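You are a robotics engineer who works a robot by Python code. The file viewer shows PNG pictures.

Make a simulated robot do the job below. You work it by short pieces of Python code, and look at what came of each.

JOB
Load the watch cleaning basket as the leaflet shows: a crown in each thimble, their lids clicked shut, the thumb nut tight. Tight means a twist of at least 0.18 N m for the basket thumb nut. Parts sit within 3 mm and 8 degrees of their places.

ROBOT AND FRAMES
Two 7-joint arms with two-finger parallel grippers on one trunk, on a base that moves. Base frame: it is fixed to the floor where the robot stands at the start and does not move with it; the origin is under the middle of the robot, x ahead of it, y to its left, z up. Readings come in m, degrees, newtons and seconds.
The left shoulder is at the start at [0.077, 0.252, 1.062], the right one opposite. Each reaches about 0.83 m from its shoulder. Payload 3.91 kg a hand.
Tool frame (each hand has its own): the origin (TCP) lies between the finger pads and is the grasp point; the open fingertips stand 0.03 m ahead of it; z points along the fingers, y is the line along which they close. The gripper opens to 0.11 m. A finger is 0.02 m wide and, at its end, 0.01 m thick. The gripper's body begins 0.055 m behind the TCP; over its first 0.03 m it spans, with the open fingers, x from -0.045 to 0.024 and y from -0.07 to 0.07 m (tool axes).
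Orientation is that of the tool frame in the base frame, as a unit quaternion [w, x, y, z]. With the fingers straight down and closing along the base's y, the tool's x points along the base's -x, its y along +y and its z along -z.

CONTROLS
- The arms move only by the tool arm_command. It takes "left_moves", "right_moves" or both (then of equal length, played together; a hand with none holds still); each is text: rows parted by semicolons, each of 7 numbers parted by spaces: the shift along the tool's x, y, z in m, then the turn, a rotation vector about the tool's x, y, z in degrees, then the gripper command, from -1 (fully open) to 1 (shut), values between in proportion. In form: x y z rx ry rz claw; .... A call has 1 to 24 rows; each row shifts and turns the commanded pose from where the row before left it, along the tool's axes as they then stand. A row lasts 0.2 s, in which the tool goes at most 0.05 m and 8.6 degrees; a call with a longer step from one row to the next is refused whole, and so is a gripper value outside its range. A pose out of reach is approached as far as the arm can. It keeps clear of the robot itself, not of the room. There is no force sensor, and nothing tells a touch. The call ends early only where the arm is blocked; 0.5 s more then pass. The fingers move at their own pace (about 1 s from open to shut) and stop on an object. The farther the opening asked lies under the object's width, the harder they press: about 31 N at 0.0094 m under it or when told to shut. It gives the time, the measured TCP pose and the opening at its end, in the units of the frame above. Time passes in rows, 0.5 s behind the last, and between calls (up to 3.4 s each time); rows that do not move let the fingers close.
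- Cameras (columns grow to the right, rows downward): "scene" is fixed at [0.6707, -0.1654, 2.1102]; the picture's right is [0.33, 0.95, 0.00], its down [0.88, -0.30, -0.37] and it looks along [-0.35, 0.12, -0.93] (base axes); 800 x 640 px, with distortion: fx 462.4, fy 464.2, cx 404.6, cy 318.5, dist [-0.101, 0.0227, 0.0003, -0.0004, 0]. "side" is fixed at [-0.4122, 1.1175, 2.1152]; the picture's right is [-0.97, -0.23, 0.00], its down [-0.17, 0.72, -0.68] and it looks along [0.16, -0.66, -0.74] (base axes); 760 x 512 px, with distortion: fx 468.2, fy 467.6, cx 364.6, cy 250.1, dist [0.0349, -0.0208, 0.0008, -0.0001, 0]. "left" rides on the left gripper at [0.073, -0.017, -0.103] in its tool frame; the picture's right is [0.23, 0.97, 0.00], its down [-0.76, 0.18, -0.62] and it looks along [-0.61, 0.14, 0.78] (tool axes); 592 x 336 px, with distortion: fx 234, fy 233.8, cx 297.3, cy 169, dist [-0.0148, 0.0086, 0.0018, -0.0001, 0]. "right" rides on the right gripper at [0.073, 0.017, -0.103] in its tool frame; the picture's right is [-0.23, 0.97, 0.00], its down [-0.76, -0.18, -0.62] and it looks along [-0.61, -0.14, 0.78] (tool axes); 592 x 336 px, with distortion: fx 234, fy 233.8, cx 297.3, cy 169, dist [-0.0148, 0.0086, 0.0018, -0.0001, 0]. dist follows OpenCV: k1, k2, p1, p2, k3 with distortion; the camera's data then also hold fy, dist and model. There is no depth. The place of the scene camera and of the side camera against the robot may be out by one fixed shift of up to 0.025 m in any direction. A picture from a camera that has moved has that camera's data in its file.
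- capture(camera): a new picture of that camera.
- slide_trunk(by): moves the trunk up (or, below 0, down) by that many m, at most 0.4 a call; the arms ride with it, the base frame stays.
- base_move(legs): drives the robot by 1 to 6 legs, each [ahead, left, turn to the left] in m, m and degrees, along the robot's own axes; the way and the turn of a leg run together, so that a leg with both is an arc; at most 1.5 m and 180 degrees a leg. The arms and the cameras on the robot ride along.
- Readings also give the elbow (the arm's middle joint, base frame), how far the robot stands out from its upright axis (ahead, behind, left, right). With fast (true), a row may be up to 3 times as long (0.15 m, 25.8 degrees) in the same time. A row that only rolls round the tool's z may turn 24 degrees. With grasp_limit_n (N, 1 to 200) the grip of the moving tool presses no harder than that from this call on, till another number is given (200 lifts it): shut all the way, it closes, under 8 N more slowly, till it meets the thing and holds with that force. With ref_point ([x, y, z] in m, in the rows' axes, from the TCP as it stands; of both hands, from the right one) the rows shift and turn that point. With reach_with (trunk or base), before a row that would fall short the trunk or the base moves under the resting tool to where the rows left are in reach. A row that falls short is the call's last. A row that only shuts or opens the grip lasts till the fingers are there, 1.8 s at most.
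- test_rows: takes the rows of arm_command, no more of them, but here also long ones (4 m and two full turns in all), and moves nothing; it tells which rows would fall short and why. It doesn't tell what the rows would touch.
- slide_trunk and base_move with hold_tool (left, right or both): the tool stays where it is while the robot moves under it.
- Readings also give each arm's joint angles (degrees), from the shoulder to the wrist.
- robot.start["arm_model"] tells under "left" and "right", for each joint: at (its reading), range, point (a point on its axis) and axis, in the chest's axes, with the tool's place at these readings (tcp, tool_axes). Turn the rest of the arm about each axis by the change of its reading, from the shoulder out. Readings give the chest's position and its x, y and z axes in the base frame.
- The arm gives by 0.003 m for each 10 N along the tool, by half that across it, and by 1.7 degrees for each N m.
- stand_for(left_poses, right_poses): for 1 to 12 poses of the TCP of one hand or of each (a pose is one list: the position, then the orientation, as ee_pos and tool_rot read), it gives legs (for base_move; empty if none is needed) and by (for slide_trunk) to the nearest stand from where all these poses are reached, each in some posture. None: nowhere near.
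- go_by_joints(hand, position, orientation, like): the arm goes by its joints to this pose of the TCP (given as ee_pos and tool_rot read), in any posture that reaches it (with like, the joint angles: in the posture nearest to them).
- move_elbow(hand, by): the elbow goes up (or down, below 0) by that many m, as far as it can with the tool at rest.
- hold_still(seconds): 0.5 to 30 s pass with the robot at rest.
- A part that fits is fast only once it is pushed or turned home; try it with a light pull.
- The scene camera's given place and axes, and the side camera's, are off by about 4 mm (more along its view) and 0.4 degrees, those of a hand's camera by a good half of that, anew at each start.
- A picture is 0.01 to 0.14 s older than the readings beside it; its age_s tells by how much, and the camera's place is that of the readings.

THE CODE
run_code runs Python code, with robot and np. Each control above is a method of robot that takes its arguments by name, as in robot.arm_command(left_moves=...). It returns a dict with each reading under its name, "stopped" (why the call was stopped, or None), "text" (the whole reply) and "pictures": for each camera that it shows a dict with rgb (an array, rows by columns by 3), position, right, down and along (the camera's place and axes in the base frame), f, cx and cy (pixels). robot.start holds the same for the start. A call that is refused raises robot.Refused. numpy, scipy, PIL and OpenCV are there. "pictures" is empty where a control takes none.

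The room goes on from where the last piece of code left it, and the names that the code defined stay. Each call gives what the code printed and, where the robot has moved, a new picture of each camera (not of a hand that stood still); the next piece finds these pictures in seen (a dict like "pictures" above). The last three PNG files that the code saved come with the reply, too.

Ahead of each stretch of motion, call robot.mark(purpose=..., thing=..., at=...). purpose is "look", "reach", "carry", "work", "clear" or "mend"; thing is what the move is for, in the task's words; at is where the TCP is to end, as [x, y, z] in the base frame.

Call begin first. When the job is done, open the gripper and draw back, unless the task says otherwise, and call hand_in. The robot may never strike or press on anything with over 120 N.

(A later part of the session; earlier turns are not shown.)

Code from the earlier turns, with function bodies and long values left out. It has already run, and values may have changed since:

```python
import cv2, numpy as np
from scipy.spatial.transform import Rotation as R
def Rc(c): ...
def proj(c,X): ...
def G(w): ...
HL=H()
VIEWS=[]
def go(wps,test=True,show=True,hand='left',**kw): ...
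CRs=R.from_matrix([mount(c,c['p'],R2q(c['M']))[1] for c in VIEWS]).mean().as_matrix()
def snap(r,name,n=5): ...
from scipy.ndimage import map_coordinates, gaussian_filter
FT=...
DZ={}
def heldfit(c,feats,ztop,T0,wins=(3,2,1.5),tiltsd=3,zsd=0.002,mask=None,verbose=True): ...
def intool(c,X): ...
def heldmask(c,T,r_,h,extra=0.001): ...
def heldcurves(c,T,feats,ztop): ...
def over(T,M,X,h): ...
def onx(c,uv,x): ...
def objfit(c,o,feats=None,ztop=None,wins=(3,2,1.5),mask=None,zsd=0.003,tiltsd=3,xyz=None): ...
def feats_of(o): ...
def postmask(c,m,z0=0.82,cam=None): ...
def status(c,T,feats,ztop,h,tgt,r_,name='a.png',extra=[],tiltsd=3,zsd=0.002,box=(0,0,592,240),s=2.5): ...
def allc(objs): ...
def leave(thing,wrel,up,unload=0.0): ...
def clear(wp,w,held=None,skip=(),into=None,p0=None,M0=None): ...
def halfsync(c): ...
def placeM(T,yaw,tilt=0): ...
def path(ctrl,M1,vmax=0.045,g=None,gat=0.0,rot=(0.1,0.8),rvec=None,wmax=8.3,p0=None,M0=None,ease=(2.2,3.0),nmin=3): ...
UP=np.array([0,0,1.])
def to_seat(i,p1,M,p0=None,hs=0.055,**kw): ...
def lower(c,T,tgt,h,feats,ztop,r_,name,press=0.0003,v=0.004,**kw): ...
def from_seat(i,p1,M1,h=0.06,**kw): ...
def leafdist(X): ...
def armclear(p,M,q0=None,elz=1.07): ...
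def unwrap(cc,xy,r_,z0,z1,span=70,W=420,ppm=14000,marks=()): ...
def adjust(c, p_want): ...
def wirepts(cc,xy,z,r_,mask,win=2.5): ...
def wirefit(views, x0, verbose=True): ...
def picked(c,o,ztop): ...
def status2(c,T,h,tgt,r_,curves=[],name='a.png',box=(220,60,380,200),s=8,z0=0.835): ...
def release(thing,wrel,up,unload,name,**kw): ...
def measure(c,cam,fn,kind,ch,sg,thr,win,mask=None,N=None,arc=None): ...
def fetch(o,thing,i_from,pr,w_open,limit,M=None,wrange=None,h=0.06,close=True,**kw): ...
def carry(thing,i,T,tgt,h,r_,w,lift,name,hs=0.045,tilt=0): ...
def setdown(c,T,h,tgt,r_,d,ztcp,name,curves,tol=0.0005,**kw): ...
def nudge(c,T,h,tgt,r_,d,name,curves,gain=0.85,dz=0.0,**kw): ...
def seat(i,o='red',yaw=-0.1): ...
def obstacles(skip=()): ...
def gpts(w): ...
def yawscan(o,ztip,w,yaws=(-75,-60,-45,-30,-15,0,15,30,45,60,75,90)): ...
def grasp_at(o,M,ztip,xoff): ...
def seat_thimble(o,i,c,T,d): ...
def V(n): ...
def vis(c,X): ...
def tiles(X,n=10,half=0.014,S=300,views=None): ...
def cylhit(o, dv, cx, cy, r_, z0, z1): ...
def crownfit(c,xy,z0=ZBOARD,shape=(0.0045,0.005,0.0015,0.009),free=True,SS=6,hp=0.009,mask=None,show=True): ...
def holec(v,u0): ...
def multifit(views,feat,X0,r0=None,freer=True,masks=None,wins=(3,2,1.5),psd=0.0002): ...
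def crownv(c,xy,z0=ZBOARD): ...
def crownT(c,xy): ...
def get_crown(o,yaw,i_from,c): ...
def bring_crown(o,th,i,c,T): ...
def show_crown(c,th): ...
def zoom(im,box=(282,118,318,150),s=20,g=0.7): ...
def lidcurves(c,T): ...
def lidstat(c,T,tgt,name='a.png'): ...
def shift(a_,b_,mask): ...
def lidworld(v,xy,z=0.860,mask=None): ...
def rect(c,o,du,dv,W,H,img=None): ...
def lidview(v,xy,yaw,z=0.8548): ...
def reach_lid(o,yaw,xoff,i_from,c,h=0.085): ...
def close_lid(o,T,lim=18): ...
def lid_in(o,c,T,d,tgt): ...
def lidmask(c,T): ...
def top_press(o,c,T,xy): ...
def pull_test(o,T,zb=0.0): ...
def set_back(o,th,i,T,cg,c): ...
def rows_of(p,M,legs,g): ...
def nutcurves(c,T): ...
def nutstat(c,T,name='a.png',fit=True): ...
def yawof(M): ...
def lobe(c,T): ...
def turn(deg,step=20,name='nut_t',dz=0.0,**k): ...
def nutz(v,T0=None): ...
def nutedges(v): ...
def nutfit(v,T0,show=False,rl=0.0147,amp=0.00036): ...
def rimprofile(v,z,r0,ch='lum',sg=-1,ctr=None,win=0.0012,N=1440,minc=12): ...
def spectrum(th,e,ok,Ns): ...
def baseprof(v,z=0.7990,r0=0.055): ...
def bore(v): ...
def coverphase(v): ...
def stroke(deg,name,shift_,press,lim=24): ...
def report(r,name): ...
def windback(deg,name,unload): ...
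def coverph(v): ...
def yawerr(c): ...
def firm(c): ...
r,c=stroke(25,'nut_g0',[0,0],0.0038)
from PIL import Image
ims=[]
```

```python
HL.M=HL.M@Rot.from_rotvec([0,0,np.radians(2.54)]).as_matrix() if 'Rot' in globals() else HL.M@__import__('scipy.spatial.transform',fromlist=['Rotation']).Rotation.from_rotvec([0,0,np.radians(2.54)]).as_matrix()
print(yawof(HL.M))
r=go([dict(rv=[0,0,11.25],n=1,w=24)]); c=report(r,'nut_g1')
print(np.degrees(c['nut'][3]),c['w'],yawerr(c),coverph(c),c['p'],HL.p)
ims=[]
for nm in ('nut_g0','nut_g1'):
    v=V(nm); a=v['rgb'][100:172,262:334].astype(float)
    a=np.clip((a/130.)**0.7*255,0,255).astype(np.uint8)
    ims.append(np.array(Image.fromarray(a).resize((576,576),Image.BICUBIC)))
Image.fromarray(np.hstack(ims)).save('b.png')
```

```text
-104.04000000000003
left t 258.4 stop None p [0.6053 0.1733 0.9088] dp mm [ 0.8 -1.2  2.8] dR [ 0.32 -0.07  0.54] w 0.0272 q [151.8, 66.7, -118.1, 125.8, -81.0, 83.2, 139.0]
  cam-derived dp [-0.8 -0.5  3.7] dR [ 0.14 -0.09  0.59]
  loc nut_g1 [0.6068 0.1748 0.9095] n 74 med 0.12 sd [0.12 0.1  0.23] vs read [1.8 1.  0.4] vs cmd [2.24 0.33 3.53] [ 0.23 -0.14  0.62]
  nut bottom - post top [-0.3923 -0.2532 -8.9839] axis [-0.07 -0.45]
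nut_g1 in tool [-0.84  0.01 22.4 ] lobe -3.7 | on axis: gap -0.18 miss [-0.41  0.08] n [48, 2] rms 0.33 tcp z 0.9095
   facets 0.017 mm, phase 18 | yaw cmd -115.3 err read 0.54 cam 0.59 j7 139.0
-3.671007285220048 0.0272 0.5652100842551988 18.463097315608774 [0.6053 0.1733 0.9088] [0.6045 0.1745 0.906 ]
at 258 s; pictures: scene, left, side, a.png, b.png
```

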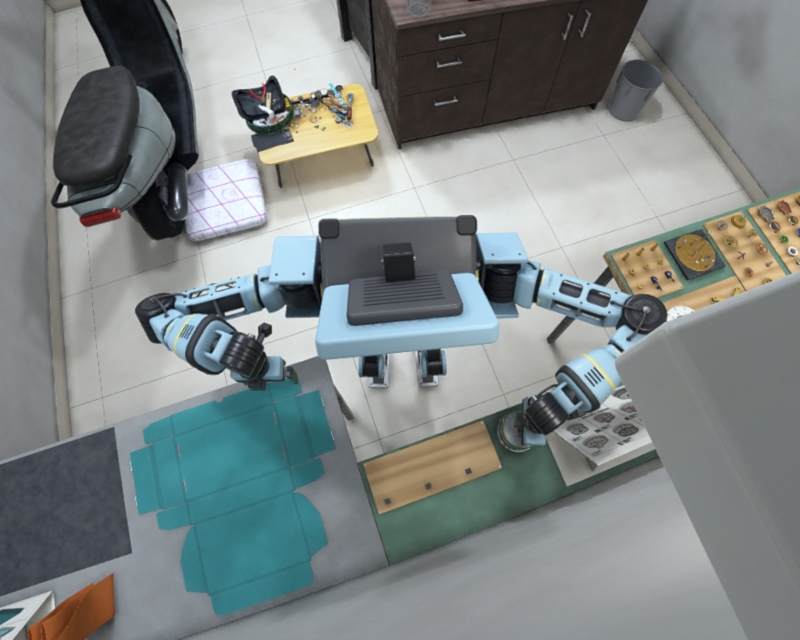

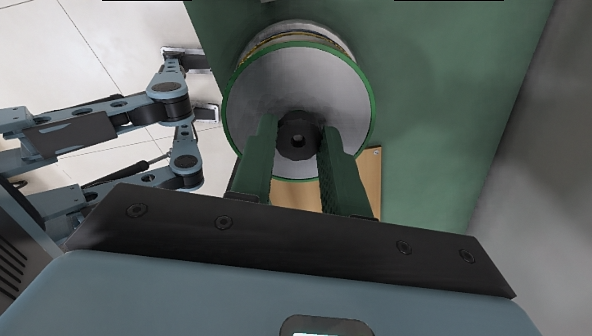

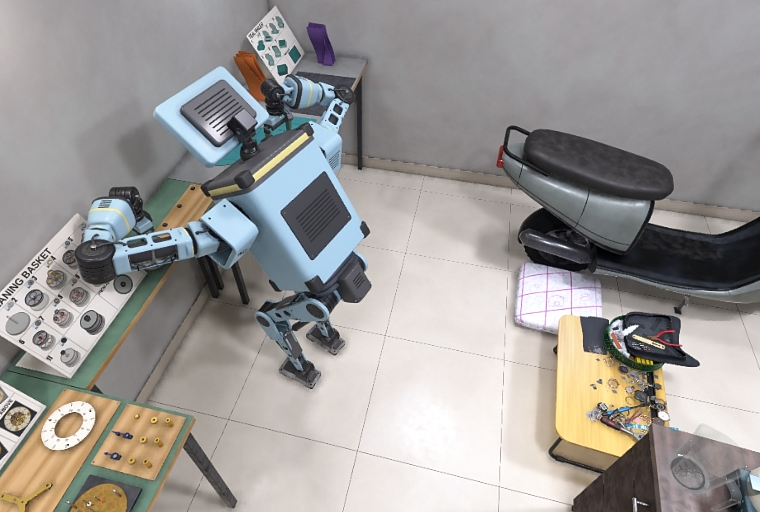

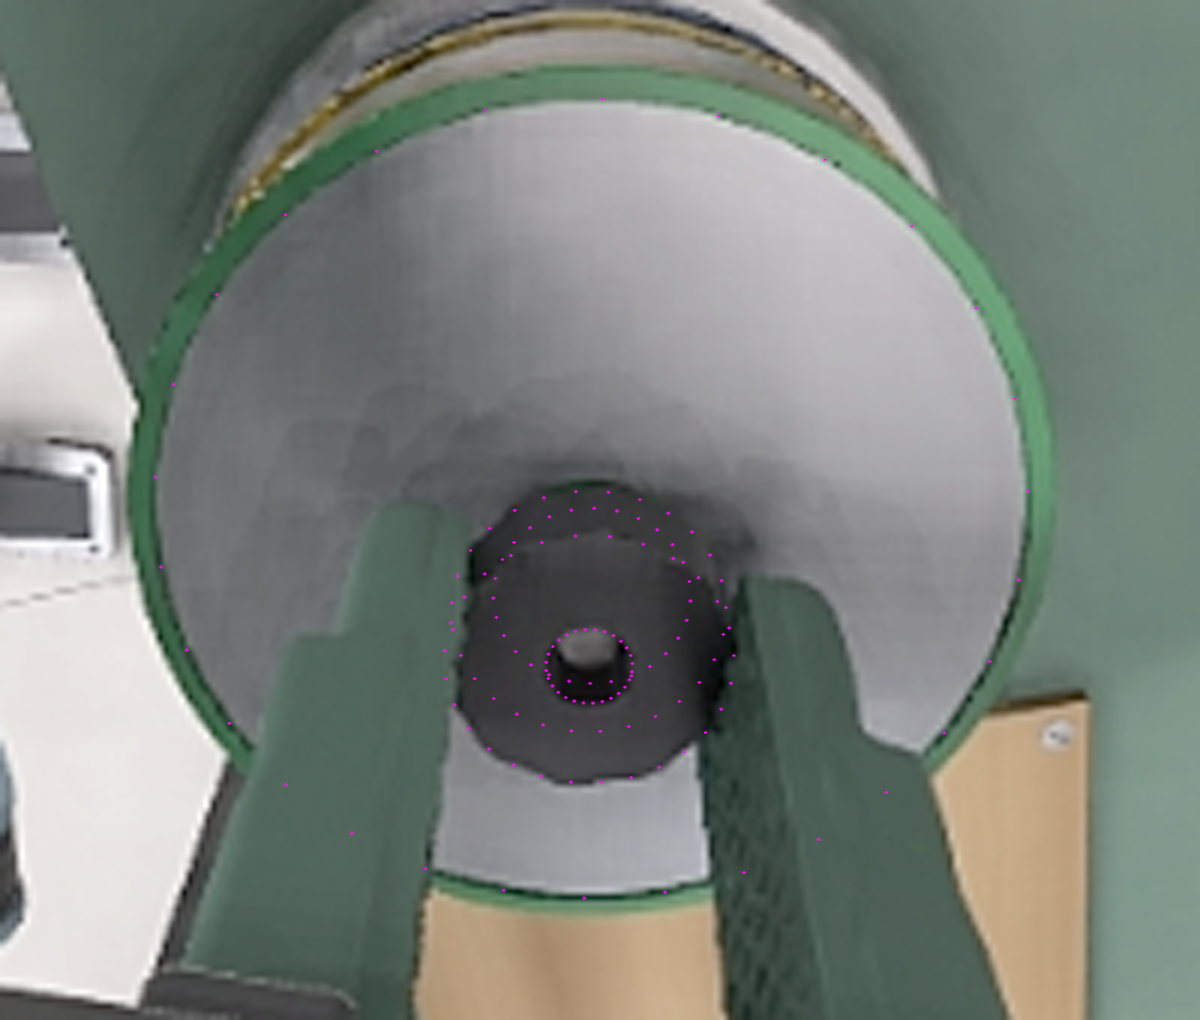

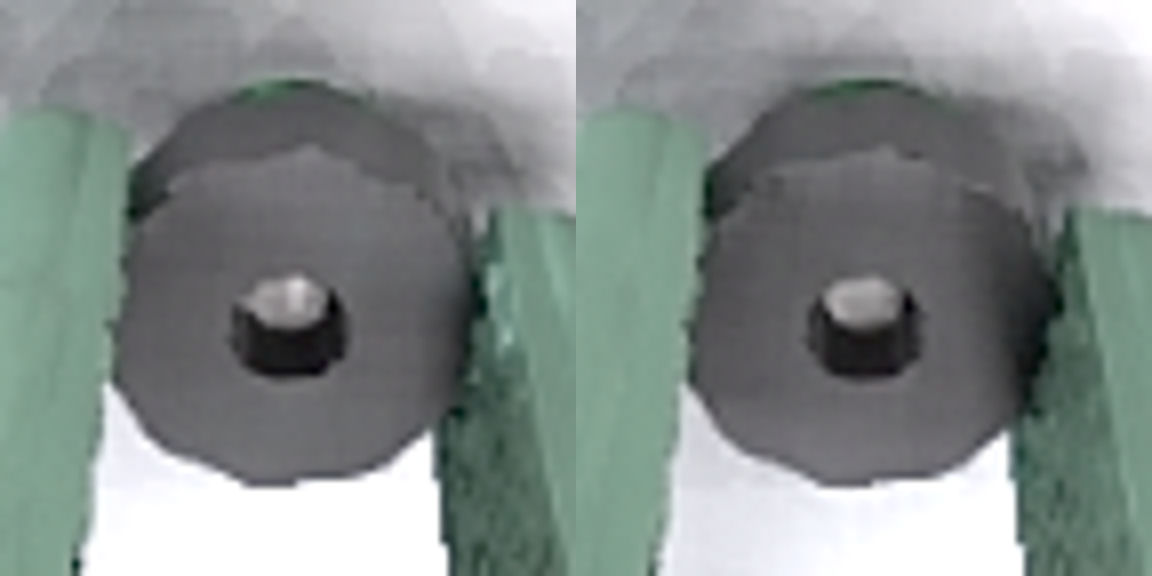

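```python
import io,contextlib
for v in VIEWS:
    if v['name'].startswith('nut_') and 'nut' in v and 'cmd' in v:
        try:
            out=[spectrum(*rimprofile(v,FT['grim'][0]+DZ['green'],FT['grim'][1],ch,-1,minc=8),[48])[0] for ch in('R','lum')]
            print('%-8s yaw %7.1f err %5.2f w %.4f lobe %5.1f  z %.4f cmdz %.4f  nutxy %s cover %.3f %4.0f | %.3f %4.0f'%(v['name'],yawof(v['M']),yawerr(v),v['w'],np.degrees(v['nut'][3]),v['p'][2],v['cmd'][0][2],(v['nut'][:2]*1e3).round(2),abs(out[0])*1e3,np.degrees(np.angle(out[0])),abs(out[1])*1e3,np.degrees(np.angle(out[1]))))
        except Exception as e: print(v['name'],e)
print(FT,DZ)
```

```text
nut_s2   yaw   -62.8 err -0.47 w 0.0289 lobe  -1.9  z 0.9130 cmdz 0.9103  nutxy [-0.21 -0.11] cover 0.031   -7 | 0.030   -9
nut_b2   yaw   -98.5 err -0.22 w 0.0402 lobe  -1.7  z 0.9108 cmdz 0.9123  nutxy [-0.69 -0.15] cover 0.028   26 | 0.028   29
nut_s3   yaw   -57.2 err -0.27 w 0.0287 lobe  -1.8  z 0.9102 cmdz 0.9090  nutxy [-0.6  -0.05] cover 0.040   12 | 0.042   12
nut_b3   yaw   -93.2 err -0.27 w 0.0395 lobe  -1.1  z 0.9106 cmdz 0.9112  nutxy [-0.27  0.36] cover 0.032  -19 | 0.032  -20
nut_f0   yaw  -164.6 err -0.36 w 0.0272 lobe   4.6  z 0.9112 cmdz 0.9074  nutxy [-0.48 -0.05] cover 0.036   25 | 0.036   27
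nut_f1   yaw   169.3 err -0.12 w 0.0272 lobe   2.5  z 0.9111 cmdz 0.9074  nutxy [-0.52 -0.14] cover 0.038  -41 | 0.040  -43
nut_f2   yaw   143.2 err -0.13 w 0.0272 lobe   3.7  z 0.9110 cmdz 0.9074  nutxy [-0.53 -0.07] cover 0.048   43 | 0.049   44
nut_f3   yaw   116.5 err -0.47 w 0.0272 lobe   4.3  z 0.9109 cmdz 0.9074  nutxy [-0.5  -0.02] cover 0.033   -4 | 0.034   -4
nut_f4   yaw    90.6 err -0.18 w 0.0272 lobe   2.9  z 0.9109 cmdz 0.9074  nutxy [-0.41 -0.07] cover 0.035    2 | 0.037    1
nut_f5   yaw    64.4 err -0.11 w 0.0272 lobe   3.6  z 0.9108 cmdz 0.9074  nutxy [-0.39  0.03] cover 0.039   13 | 0.041   13
nut_f6   yaw    37.9 err -0.27 w 0.0272 lobe   3.5  z 0.9107 cmdz 0.9074  nutxy [-0.29 -0.03] cover 0.027    3 | 0.026   -2
nut_f7   yaw    11.8 err -0.15 w 0.0272 lobe   3.1  z 0.9103 cmdz 0.9074  nutxy [-0.28 -0.04] cover 0.036   12 | 0.039   13
nut_f8   yaw   -14.3 err -0.01 w 0.0272 lobe   3.0  z 0.9102 cmdz 0.9074  nutxy [-0.3  -0.04] cover 0.042   24 | 0.044   24
nut_f9   yaw   -41.0 err -0.38 w 0.0272 lobe   3.0  z 0.9101 cmdz 0.9074  nutxy [-0.31 -0.04] cover 0.038   -7 | 0.044  -15
nut_b4   yaw   -79.0 err -2.54 w 0.0400 lobe   0.5  z 0.9104 cmdz 0.9098  nutxy [-0.51 -0.51] cover 0.034    4 | 0.035    2
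nut_g0   yaw  -103.3 err -1.76 w 0.0272 lobe  -3.6  z 0.9088 cmdz 0.9060  nutxy [-0.84 -0.  ] cover 0.047   -5 | 0.048   -6
nut_g1   yaw  -114.8 err  0.57 w 0.0272 lobe  -3.7  z 0.9088 cmdz 0.9060  nutxy [-0.84  0.01] cover 0.017   18 | 0.016   19
{'yrim': [np.float64(0.8100302897434207), np.float64(0.05068401661731014), 'ridge', 'yel', 1, 25], 'rrim': [np.float64(0.8219072471247034), np.float64(0.05072479704499501), 'ridge', 'red', 1, 25], 'brim': [np.float64(0.81300182347568), np.float64(0.05066148705419449), 'ridge', 'blue', 1, 25], 'grim': [np.float64(0.800933175067132), np.float64(0.048458886320189624), 'edge', 'grn', 1, 10], 'yhole': [np.float64(0.8105634940097636), np.float64(0.004018951002299224), 'edge', 'RG', 1, 15], 'rhole': [np.float64(0.8224680255815344), np.float64(0.004060088144022257), 'edge', 'R', 1, 15], 'bhole': [np.float64(0.8134814975759304), np.float64(0.004129080026614772), 'edge', 'B', 1, 15], 'ghole': [np.float64(0.8072824691935996), np.float64(0.00432727832583073), 'edge', 'G', 1, 15], 'yhub': [np.float64(0.8104408017334884), np.float64(0.008016494997498262), 'edge', 'yel', -1, 12], 'rhub': [np.float64(0.8224316802381506), np.float64(0.008028688393261046), 'edge', 'red', -1, 12], 'bhub': [np.float64(0.8134561506471555), np.float64(0.007922405468547361), 'edge', 'blue', -1, 12], 'ghub': [np.float64(0.8071287191748832), np.float64(0.010775600422580378), 'edge', 'grn', -1, 8], 'base': [np.float64(0.8086900722864763), np.float64(0.05481068958182343), 'edge', 'lum', -1, 12], 'ringi': [np.float64(0.8114787615974755), np.float64(0.014374881121969049), 'edge', 'G', 1, 10], 'ringo': [np.float64(0.8115289296257541), np.float64(0.01746926306566526), 'edge', 'G', -1, 10], 'back': [np.float64(0.8145604209964952), np.float64(0.01610218095834564), 'edge', 'B',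 -1, 14], 'th': [np.float64(0.8169363330230227), 0.01215, 'ridge', 'yel', 1, 18], 'lidi': [np.float64(0.8096340950744367), np.float64(0.009512473814849796), 'edge', 'yel', 1, 15], 'screw': [np.float64(0.8026860090847364), np.float64(0.002963269446300545), 'edge', 'yel', 1, 10], 'backh': [0.8146, 0.0161, 'edge', 'lum', -1, 10], 'ywire': [0.8032, 0.0174, 'wire', 'lum', 1, 10], 'rwire': [0.8031, 0.0144, 'wire', 'lum', 1, 10], 'nhole': [0.8171, 0.0044, 'edge', 'lum', 1, 6]} {'blue': 0.0123, 'ring1': 0.0094, 'ring2': 0.0094, 'ring3': 0.0094, 'yellow': 0.0282, 'back1': 0.016199999999999992, 'yw0': 0.0282, 'yw1': 0.0282, 'yw2': 0.0282, 'back2': 0.016199999999999992, 'red': 0.041, 'rw0': 0.041, 'rw1': 0.041, 'rw2': 0.041, 'th1': np.float64(0.037863666976977295), 'th2': np.float64(0.037863666976977295), 'th3': np.float64(0.037863666976977295), 'lid1': np.float64(0.05006590492556329), 'lid2': np.float64(0.05006590492556329), 'lid3': np.float64(0.05006590492556329), 'green': 0.06640000000000001}
at 258 s; pictures: none, as the robot has not moved
```

```python
print(robot.start['arm_model']['left'] if False else '')
ref=-3.65; wref=0.0272; tot=35.5
def firm(c): return abs(np.degrees(c['nut'][3])-ref)>2.5 or yawerr(c)>0.95 or abs(coverph(c))>70 or abs(c['w']-wref)>0.0005
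for k in range(2,8):
    with contextlib.redirect_stdout(io.StringIO()):
        r=go([dict(rv=[0,0,26.25],n=2,w=24)]); c=report(r,'nut_g%d'%k)
    tot+=26.25
    print('%s yaw %.1f err %.2f w %.4f lobe %.1f z %.4f tpz %.4f cover %.0f nutxy %s j7 %.0f'%(c['name'],yawof(c['M']),yawerr(c),c['w'],np.degrees(c['nut'][3]),c['p'][2],c['tp'][2],coverph(c),(c['nut'][:2]*1e3).round(2),c['q'][6]))
    if firm(c): print('FIRM'); break
print(tot)
```

```text
nut_g2 yaw -140.8 err 0.69 w 0.0272 lobe -3.3 z 0.9087 tpz 0.9095 cover 3 nutxy [-0.85  0.02] j7 113
nut_g3 yaw -167.4 err 0.48 w 0.0272 lobe -2.9 z 0.9085 tpz 0.9095 cover -3 nutxy [-0.9   0.02] j7 87
nut_g4 yaw 166.3 err 0.41 w 0.0272 lobe -3.8 z 0.9085 tpz 0.9093 cover 24 nutxy [-0.96 -0.05] j7 60
nut_g5 yaw 140.1 err 0.42 w 0.0272 lobe -3.7 z 0.9083 tpz 0.9091 cover 6 nutxy [-0.99 -0.01] j7 34
nut_g6 yaw 114.4 err 0.91 w 0.0272 lobe -3.5 z 0.9094 tpz 0.9092 cover 11 nutxy [-1.    0.09] j7 8
nut_g7 yaw 88.2 err 1.08 w 0.0272 lobe -3.8 z 0.9093 tpz 0.9090 cover 15 nutxy [-0.97  0.08] j7 -18
FIRM
193.0
at 263 s; pictures: scene, left, side, a.png
```

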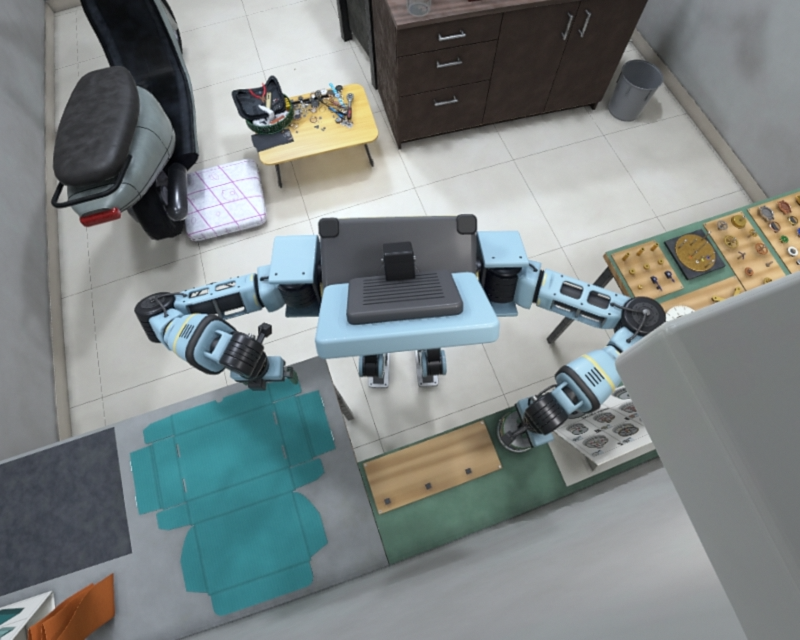

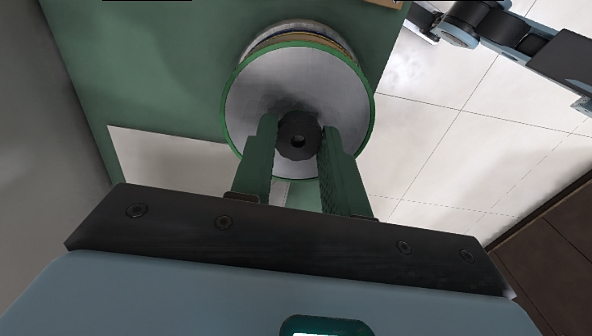

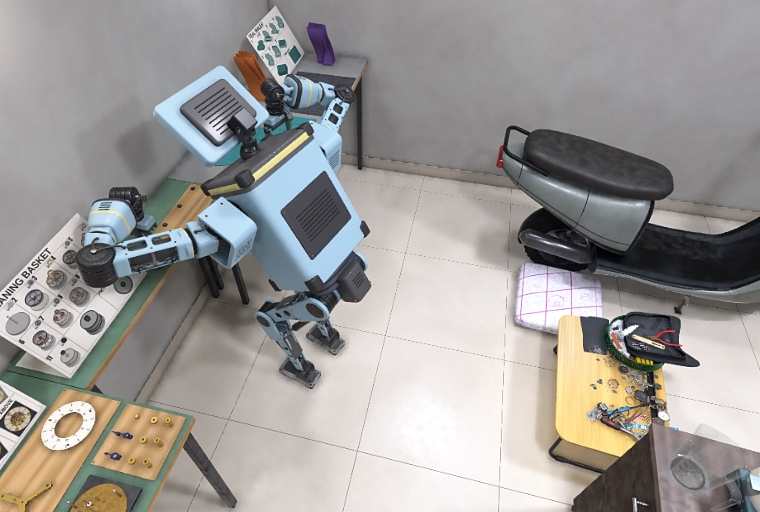

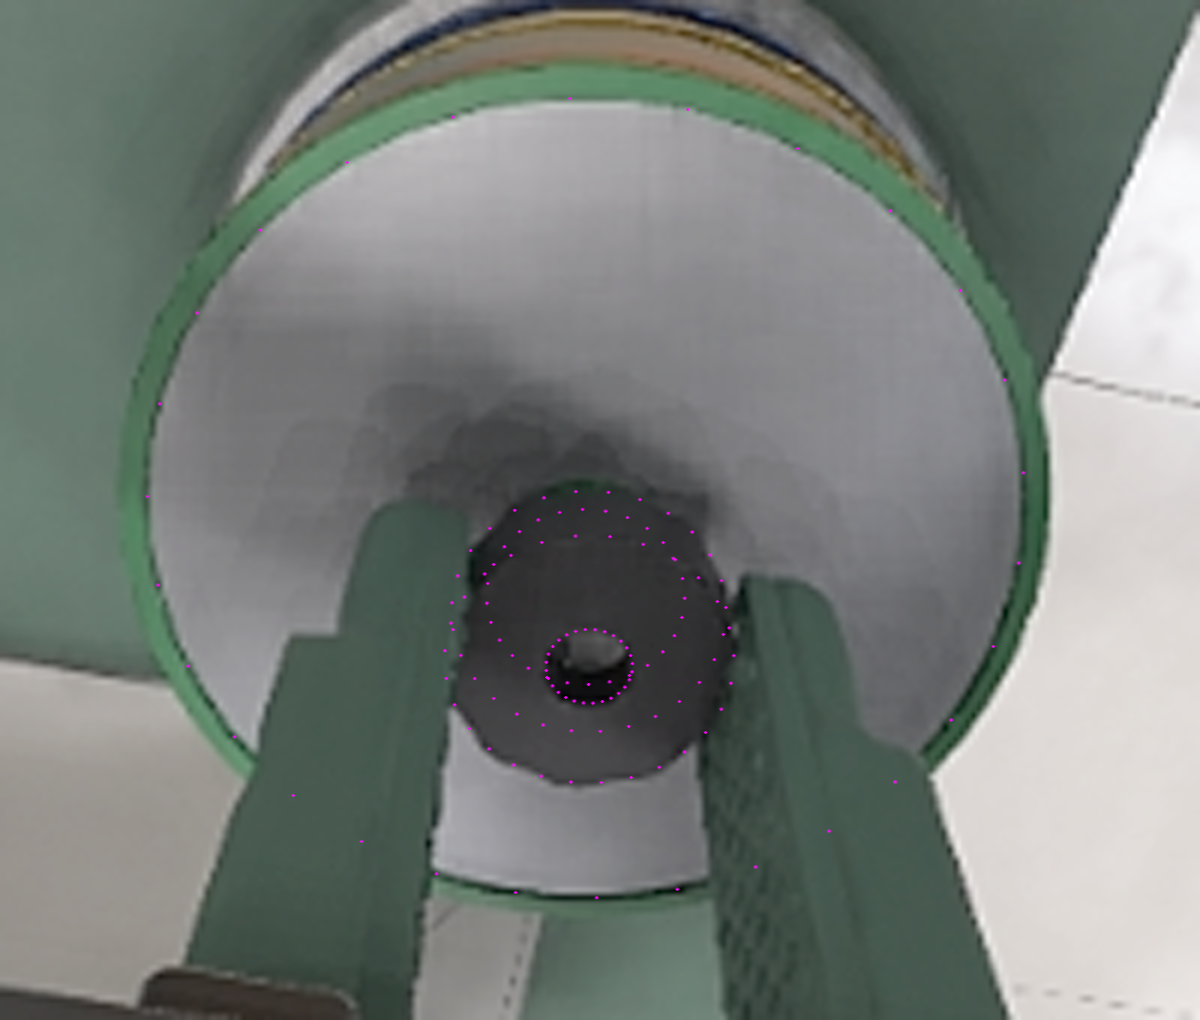

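```python
w_=lambda a:(a+180)%360-180
for v in VIEWS:
    if v['name'][:5] in('nut_f','nut_g') and 'nut' in v:
        yc=yawof(v['cmd'][1])
        out=np.mean([spectrum(*rimprofile(v,FT['grim'][0]+DZ['green'],FT['grim'][1],ch,-1,minc=8),[48])[0] for ch in('R','lum')])
        dR=R.from_matrix(v['M']@v['cmd'][1].T).as_rotvec(degrees=True)
        print(v['name'],'cmd %.1f read %.2f cam %.2f loc %.2f'%(yc,w_(yawof(v['M'])-yc),w_(yawof(Rc(v).T@CRs)-yc),w_(yawof(v['tM'])-yc)),'dp',((v['p']-v['cmd'][0])*1e3).round(1),'dR',dR[:2].round(2),'tp',v['tp'].round(4),v['q'],v['chest'][0],'%.3f %.0f'%(abs(out)*1e3,np.degrees(np.angle(out))))
print(r['text'])
```

```text
nut_f0 cmd -164.2 read -0.35 cam -0.37 loc -0.33 dp [ 0.2 -1.1  3.8] dR [-0.13  0.1 ] tp [0.607  0.1747 0.9111] [135.6, 69.0, -98.5, 125.8, -83.6, 90.5, 89.7] [ 0.1709 -0.013   1.075 ] 0.036 26
nut_f1 cmd 169.5 read -0.17 cam -0.08 loc -0.11 dp [ 0.1 -1.   3.7] dR [0.01 0.11] tp [0.6069 0.1745 0.9108] [134.1, 69.0, -97.6, 125.8, -84.1, 90.5, 63.8] [ 0.1704 -0.0127  1.0776] 0.039 -42
nut_f2 cmd 143.2 read -0.08 cam -0.17 loc -0.12 dp [ 0.2 -0.9  3.6] dR [-0.18  0.18] tp [0.6069 0.1745 0.9108] [133.7, 69.0, -97.4, 125.7, -84.2, 90.4, 37.4] [ 0.17   -0.0141  1.0798] 0.048 44
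nut_f3 cmd 117.0 read -0.50 cam -0.44 loc -0.47 dp [ 0.3 -0.9  3.5] dR [-0.04  0.16] tp [0.6067 0.1744 0.9106] [132.0, 69.0, -95.4, 125.6, -84.5, 91.2, 11.0] [ 0.17   -0.0141  1.0797] 0.034 -4
nut_f4 cmd 90.7 read -0.18 cam -0.18 loc -0.18 dp [ 0.4 -1.   3.5] dR [0.16 0.16] tp [0.6066 0.1744 0.9106] [133.4, 68.9, -96.6, 125.7, -84.2, 91.1, -15.0] [ 0.1713 -0.0127  1.0766] 0.036 2
nut_f5 cmd 64.5 read -0.08 cam -0.15 loc -0.10 dp [ 0.4 -1.   3.4] dR [0.25 0.03] tp [0.6065 0.1744 0.9103] [132.0, 68.9, -95.5, 125.7, -84.7, 91.3, -41.0] [ 0.1709 -0.0128  1.0797] 0.040 13
nut_f6 cmd 38.2 read -0.33 cam -0.21 loc -0.30 dp [ 0.4 -1.1  3.3] dR [ 0.15 -0.07] tp [0.6063 0.1745 0.9104] [133.4, 69.0, -96.5, 125.8, -84.5, 91.1, -67.3] [ 0.1701 -0.0129  1.077 ] 0.026 0
nut_f7 cmd 12.0 read -0.18 cam -0.12 loc -0.19 dp [ 0.5 -1.8  2.9] dR [ 0.01 -0.11] tp [0.6064 0.1747 0.9103] [131.6, 69.0, -94.5, 125.9, -84.7, 91.6, -93.5] [ 0.1703 -0.0127  1.0772] 0.037 13
nut_f8 cmd -14.3 read -0.00 cam -0.02 loc -0.04 dp [ 0.6 -1.9  2.8] dR [ 0. -0.] tp [0.6065 0.1748 0.91  ] [131.8, 69.0, -94.3, 125.8, -84.4, 91.9, -119.6] [ 0.1711 -0.0138  1.0761] 0.043 24
nut_f9 cmd -40.5 read -0.46 cam -0.30 loc -0.37 dp [ 0.5 -1.9  2.7] dR [ 0. -0.] tp [0.6065 0.1749 0.91  ] [130.7, 69.1, -93.6, 125.8, -84.9, 91.8, -146.2] [ 0.1708 -0.0135  1.0785] 0.041 -11
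nut_g0 cmd -101.5 read -1.83 cam -1.69 loc -1.76 dp [ 0.9 -1.2  2.8] dR [0.25 0.06] tp [0.6068 0.1749 0.9096] [157.9, 65.1, -125.1, 125.8, -79.4, 80.5, 149.9] [ 0.1706 -0.014   1.0748] 0.047 -5
nut_g1 cmd -115.3 read 0.54 cam 0.59 loc 0.62 dp [ 0.8 -1.2  2.8] dR [ 0.32 -0.07] tp [0.6068 0.1748 0.9095] [151.8, 66.7, -118.1, 125.8, -81.0, 83.2, 139.0] [ 0.1699 -0.0131  1.0763] 0.017 18
nut_g2 cmd -141.5 read 0.69 cam 0.68 loc 0.73 dp [ 0.8 -1.1  2.7] dR [ 0.04 -0.11] tp [0.6069 0.1749 0.9095] [149.8, 67.2, -115.6, 125.9, -81.5, 84.2, 113.0] [ 0.1702 -0.013   1.0762] 0.050 3
nut_g3 cmd -167.8 read 0.42 cam 0.54 loc 0.50 dp [ 0.8 -1.1  2.5] dR [ 0. -0.] tp [0.607  0.1747 0.9095] [148.8, 67.2, -115.0, 125.8, -81.8, 84.3, 86.6] [ 0.1703 -0.0135  1.0772] 0.028 -3
nut_g4 cmd 166.0 read 0.37 cam 0.44 loc 0.42 dp [ 0.8 -1.1  2.5] dR [ 0.21 -0.14] tp [0.6069 0.1745 0.9093] [146.8, 67.6, -112.5, 125.9, -82.3, 85.2, 60.5] [ 0.1703 -0.0135  1.0771] 0.043 24
nut_g5 cmd 139.7 read 0.41 cam 0.42 loc 0.43 dp [ 0.8 -1.   2.3] dR [ 0.11 -0.04] tp [0.6069 0.1744 0.9091] [147.0, 67.6, -112.4, 125.8, -82.0, 85.5, 34.1] [ 0.1705 -0.0135  1.0772] 0.041 6
nut_g6 cmd 113.5 read 0.94 cam 0.88 loc 0.91 dp [ 0.4 -1.2  3.4] dR [ 0.13 -0.22] tp [0.6066 0.1743 0.9092] [145.7, 67.7, -111.5, 125.9, -82.6, 85.5, 8.4] [ 0.1709 -0.0134  1.0794] 0.045 11
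nut_g7 cmd 87.2 read 1.01 cam 1.16 loc 1.08 dp [ 0.5 -1.2  3.3] dR [ 0.16 -0.17] tp [0.6065 0.1742 0.909 ] [144.8, 67.9, -110.7, 125.8, -82.8, 85.7, -17.6] [ 0.1716 -0.0126  1.0786] 0.024 15
time_s: 263.0
left_ee_pos: [0.605, 0.1733, 0.9093]
left_tool_rot: [0.002, -0.696, 0.718, 0.0]
left_width: 0.0272
left_joint angles: [144.8, 67.9, -110.7, 125.8, -82.8, 85.7, -17.6]
left_elbow: [0.4924, 0.4619, 1.1192]
right_ee_pos: [0.302, -0.3921, 1.0183]
right_tool_rot: [-0.001, 0.157, 0.988, 0.0]
right_width: 0.1101
right_joint angles: [128.3, 78.5, -62.5, 140.5, -61.9, 109.7, -112.7]
right_elbow: [0.0933, -0.5884, 1.0944]
left joints allow a turn about the tool's z of: [150.0, -190.0]
trunk travel left (down, up): [-0.329, 0.185]
robot x, y, heading: [0.1132, 0.0076, -17.8]
stands out: [0.475, 0.31, 0.621, 0.642]
chest position: [0.1716, -0.0126, 1.0786]
chest axes: [[0.8084, -0.2618, -0.5272], [0.3082, 0.9513, 0.0002], [0.5015, -0.1626, 0.8497]]
at 263 s; pictures: none, as the robot has not moved
```

```python
def step(deg,name):
    global r,c,tot
    with contextlib.redirect_stdout(io.StringIO()):
        r=go([dict(rv=[0,0,deg],n=int(np.ceil(deg/22)),w=24)]); c=report(r,name)
    tot+=deg
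    out=np.mean([spectrum(*rimprofile(c,FT['grim'][0]+DZ['green'],FT['grim'][1],ch,-1,minc=8),[48])[0] for ch in('R','lum')])
    print('%s yaw %.1f err %.2f w %.4f lobe %.1f z %.4f tp %s cover %.3f %.0f nutxy %s j7 %.0f'%(c['name'],yawof(c['M']),yawerr(c),c['w'],np.degrees(c['nut'][3]),c['p'][2],c['tp'].round(4),abs(out)*1e3,np.degrees(np.angle(out)),(c['nut'][:2]*1e3).round(2),c['q'][6]))
step(18.75,'nut_g8')
```

```text
nut_g8 yaw 70.0 err 1.49 w 0.0274 lobe -6.6 z 0.9091 tp [0.6065 0.174  0.9089] cover 0.021 42 nutxy [-1.35  0.22] j7 -36
at 264 s; pictures: scene, left, side, a.png
```

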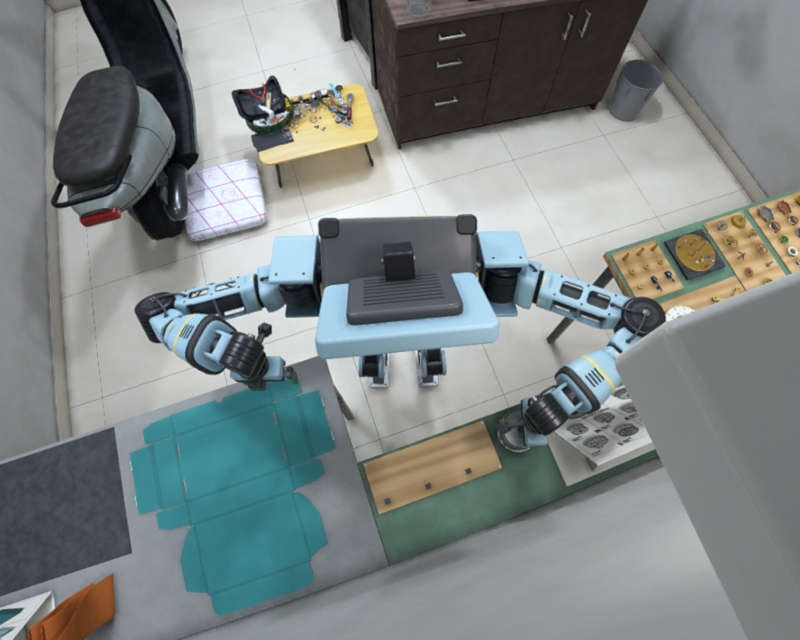

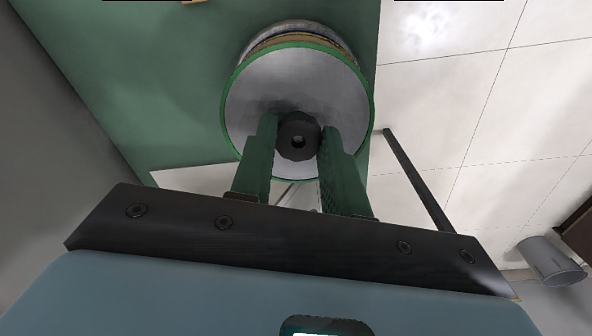

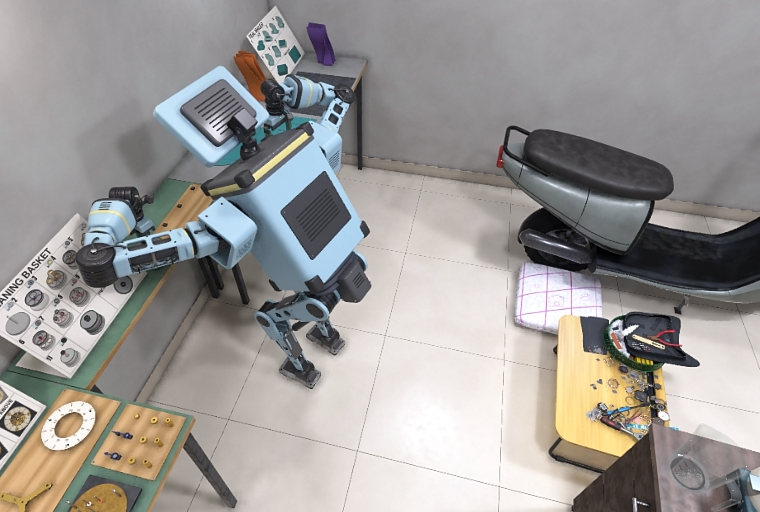

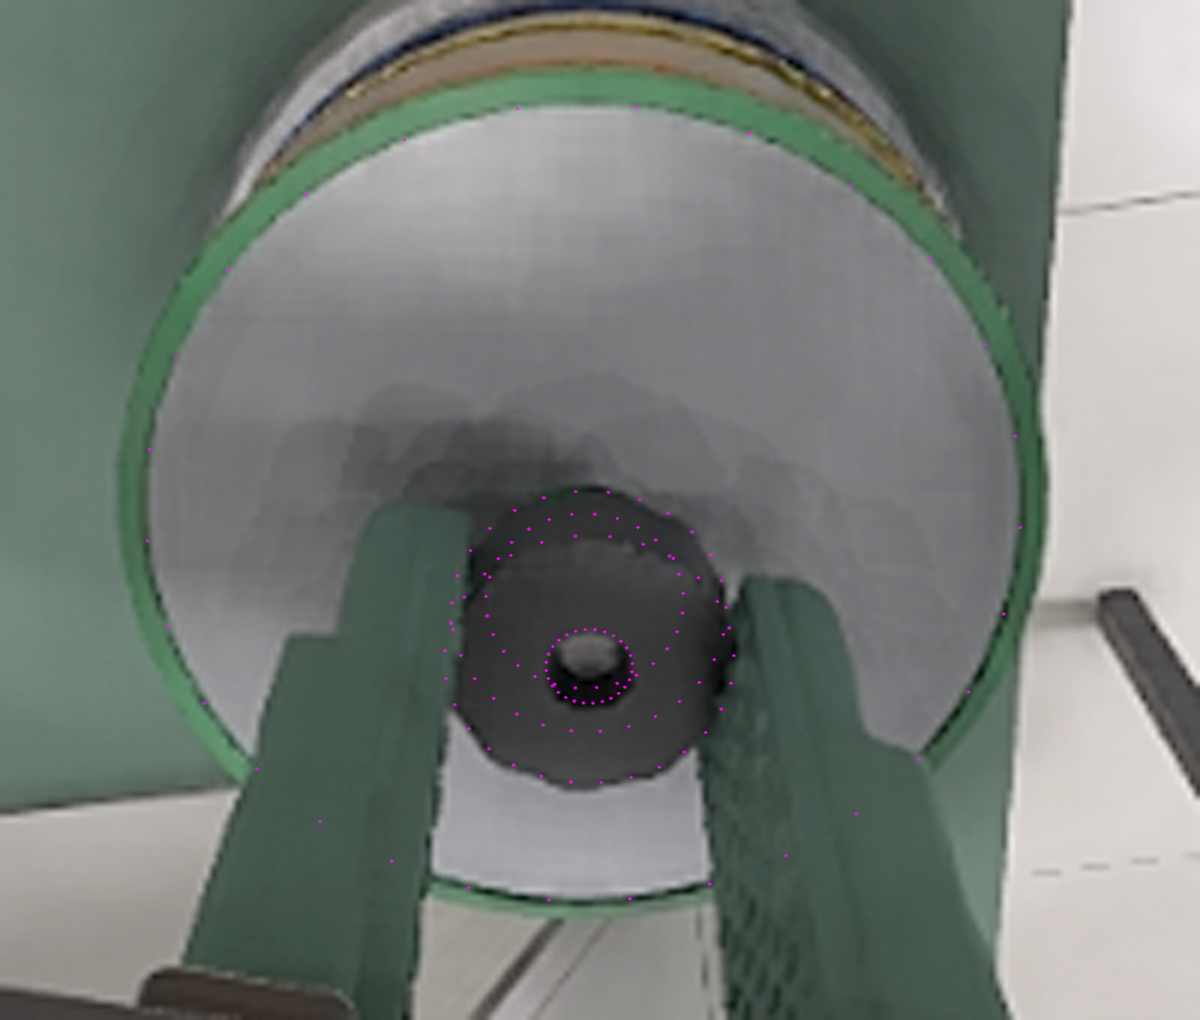

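```python
print(HL.p,yawof(HL.M),HL.M.round(2),c['position'],c['along'])
```

```text
[0.6045 0.1745 0.906 ] 68.45999999999998 [[-0.37 -0.93 -0.  ]
 [-0.93  0.37 -0.  ]
 [-0.   -0.   -1.  ]] [0.5963 0.0989 1.0124] [ 0.0708  0.6206 -0.7809]
at 264 s; pictures: none, as the robot has not moved
```

```python
p0=HL.p+UP*0.0028
goal=np.array([0.575,0.115,1.02])
wp=[dict(p=p0),dict(g=G(0.046))]+path([p0+UP*0.07,p0+[0,0,0.10],goal],HL.M,g=G(0.08),gat=0.5,p0=p0)
clear(wp,0.08)
print(len(wp))
robot.mark(purpose='clear',thing='thumb nut',at=list(goal))
r=go(wp,grasp_limit_n=24)
c=snap(r,'final'); print('yaw err free',yawerr(c))
Image.fromarray(zoom(c['rgb'],(200,60,400,260),5,0.8)).save('a.png')
```

```text
clear {'stack': np.float64(5.5), 'post': np.float64(33.8), 'leaf': np.float64(45.2), 'wall': np.float64(127.0), 'ped0': np.float64(143.3)}
8
left t 265.7 stop None p [0.5762 0.113  1.0217] dp mm [ 1.2 -2.   1.7] dR [0.13 0.22 0.19] w 0.0802 q [152.6, 56.5, -98.8, 122.7, -66.5, 95.4, -27.2]
  cam-derived dp [ 3.7 -2.1  2.4] dR [0.14 0.15 0.38]
yaw err free 0.2870183587633619
at 266 s; pictures: scene, left, side, a.png
```

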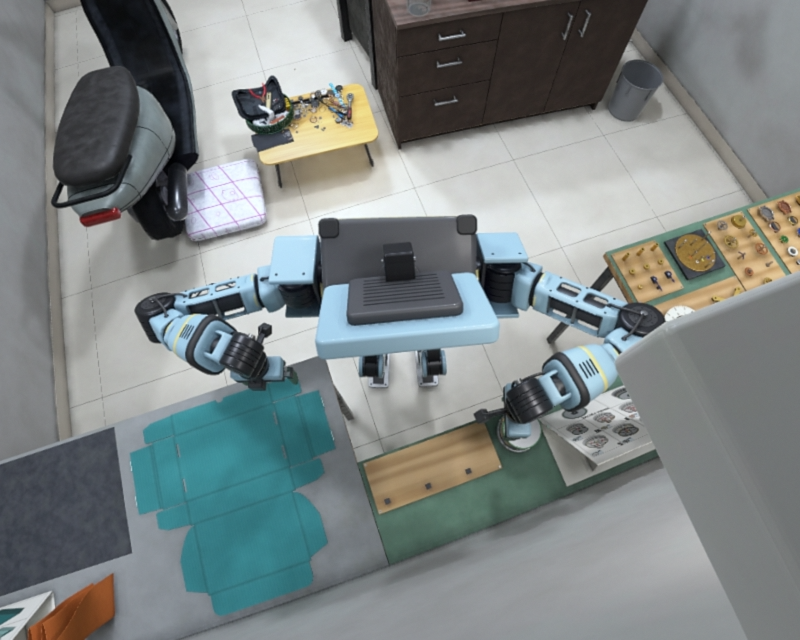

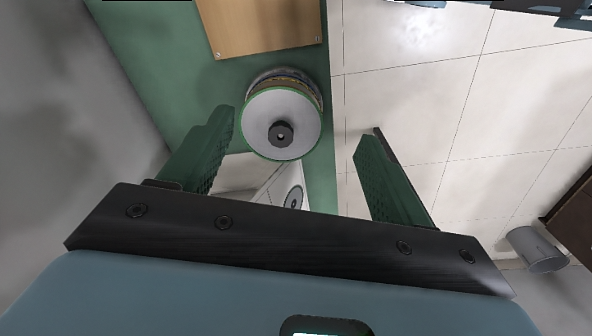

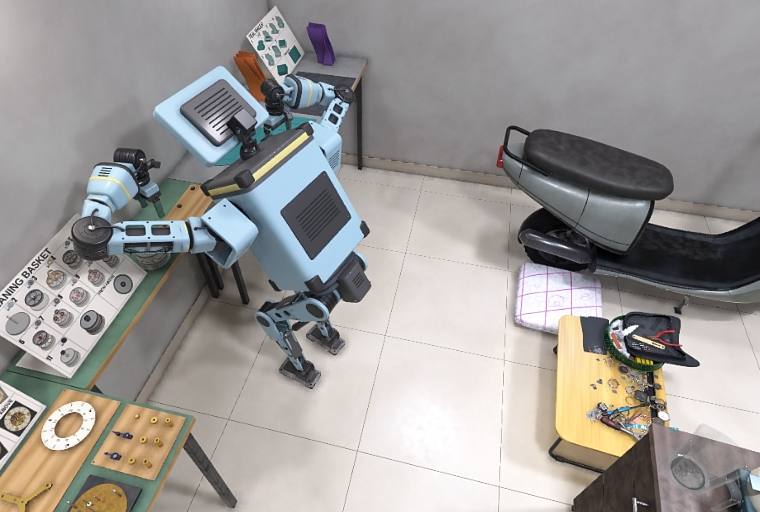

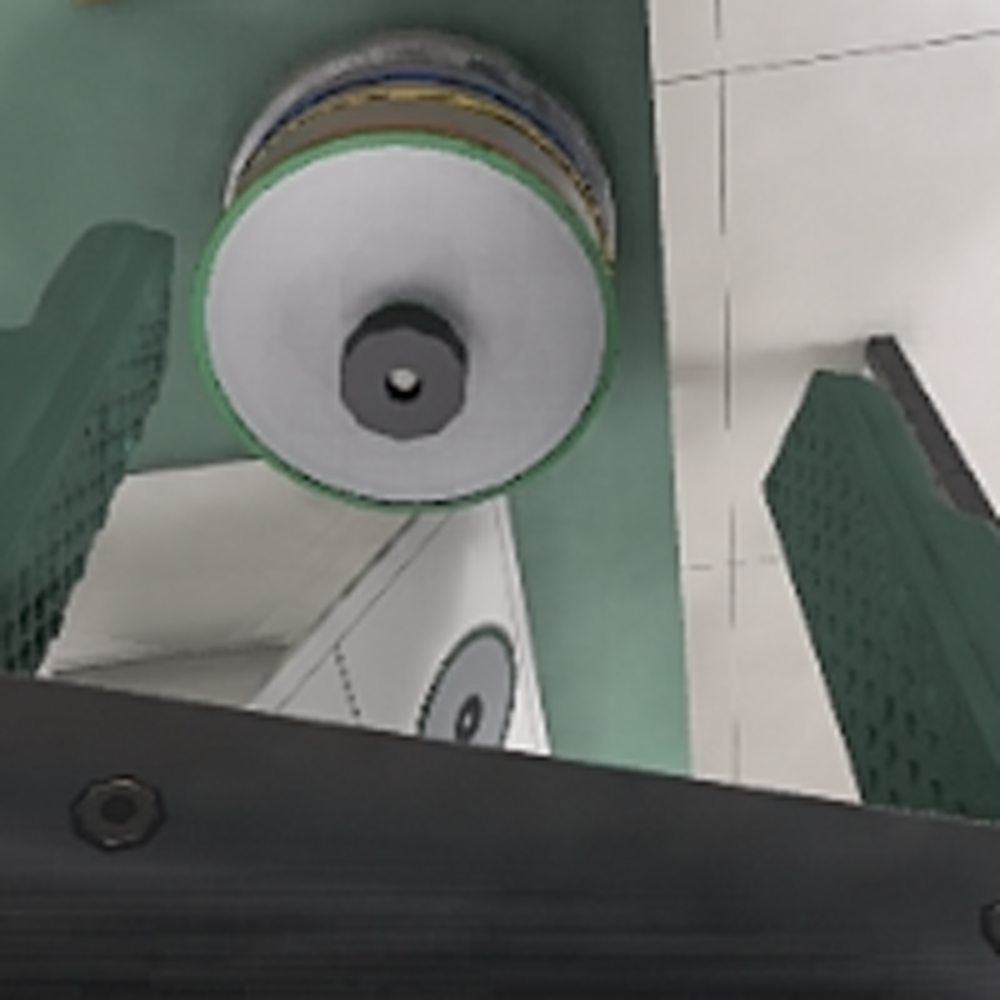

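```python
v=V('final'); g8=V('nut_g8')
cam={k_:v[k_] for k_ in('position','right','down','along','f','cx','cy','fy','dist')}
I=v['rgb'].astype(float)
def radial(z,r0,win,sg,ctr,chan):
    th=np.linspace(0,2*np.pi,360,endpoint=False); rr=np.arange(-win,win,0.0001)
    X=np.stack([ctr[0]+(r0+rr[None])*np.cos(th[:,None]),ctr[1]+(r0+rr[None])*np.sin(th[:,None]),z+0*rr[None]*th[:,None]],-1)
    u=proj(cam,X.reshape(-1,3)).reshape(len(th),len(rr),2); P=map_coordinates(chan,[u[...,1],u[...,0]],order=3)
    g=(sg*np.gradient(P,axis=1)).clip(0)**2; return th,(g*rr).sum(1)/(g.sum(1)+1e-9),sg*(P[:,-1]-P[:,0])
ctr=np.array([0.607,0.1747])
for it in range(3):
    th,e,cn=radial(0.8673,0.0485,0.003,-1,ctr,I[...,0]); A=np.c_[np.ones_like(th),np.cos(th),np.sin(th),np.cos(2*th),np.sin(2*th)]; x=np.linalg.lstsq(A,e,rcond=None)[0]; ctr=ctr+x[1:3]
print('cover centre (uncorrected camera)',ctr,'dr, ovality mm',(x*1e3).round(2))
th,e,cn=radial(0.8882,0.0147,0.002,1,ctr,I.mean(2)); ok=(cn>25)&(np.cos(th-np.radians(75))>0.15)
A=np.c_[np.ones_like(th),np.cos(th),np.sin(th),np.cos(10*th),np.sin(10*th)][ok]; x=np.linalg.lstsq(A,e[ok],rcond=None)[0]
print('nut',(x*1e3).round(2),'lobe angle now %.1f'%(np.degrees(np.arctan2(x[4],x[3]))/10%36))
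d=g8['tM']@[np.cos(g8['nut'][3]),np.sin(g8['nut'][3]),0]; print('lobe angle under load %.1f'%(np.degrees(np.arctan2(d[1],d[0]))%36))
s0=robot.start['pictures']; 
a=np.hstack([zoom(s0['scene']['rgb'],(350,360,680,560),2,1),zoom(seen['scene']['rgb'],(350,360,680,560),2,1)]); Image.fromarray(a).save('a.png')
```

```text
cover centre (uncorrected camera) [0.6071 0.1756] dr, ovality mm [ 0.6  -0.    0.01  0.13 -0.06]
nut [ 0.27 -0.31  0.37  0.11  0.24] lobe angle now 6.5
lobe angle under load 4.5
at 266 s; pictures: a.png
```

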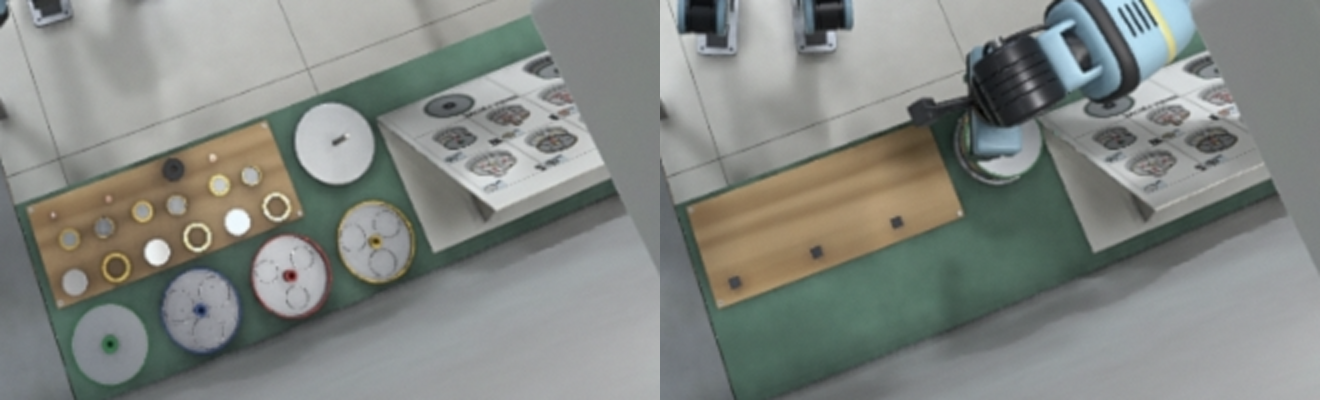

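Request:
hand_in()

```text
Handed in.
```

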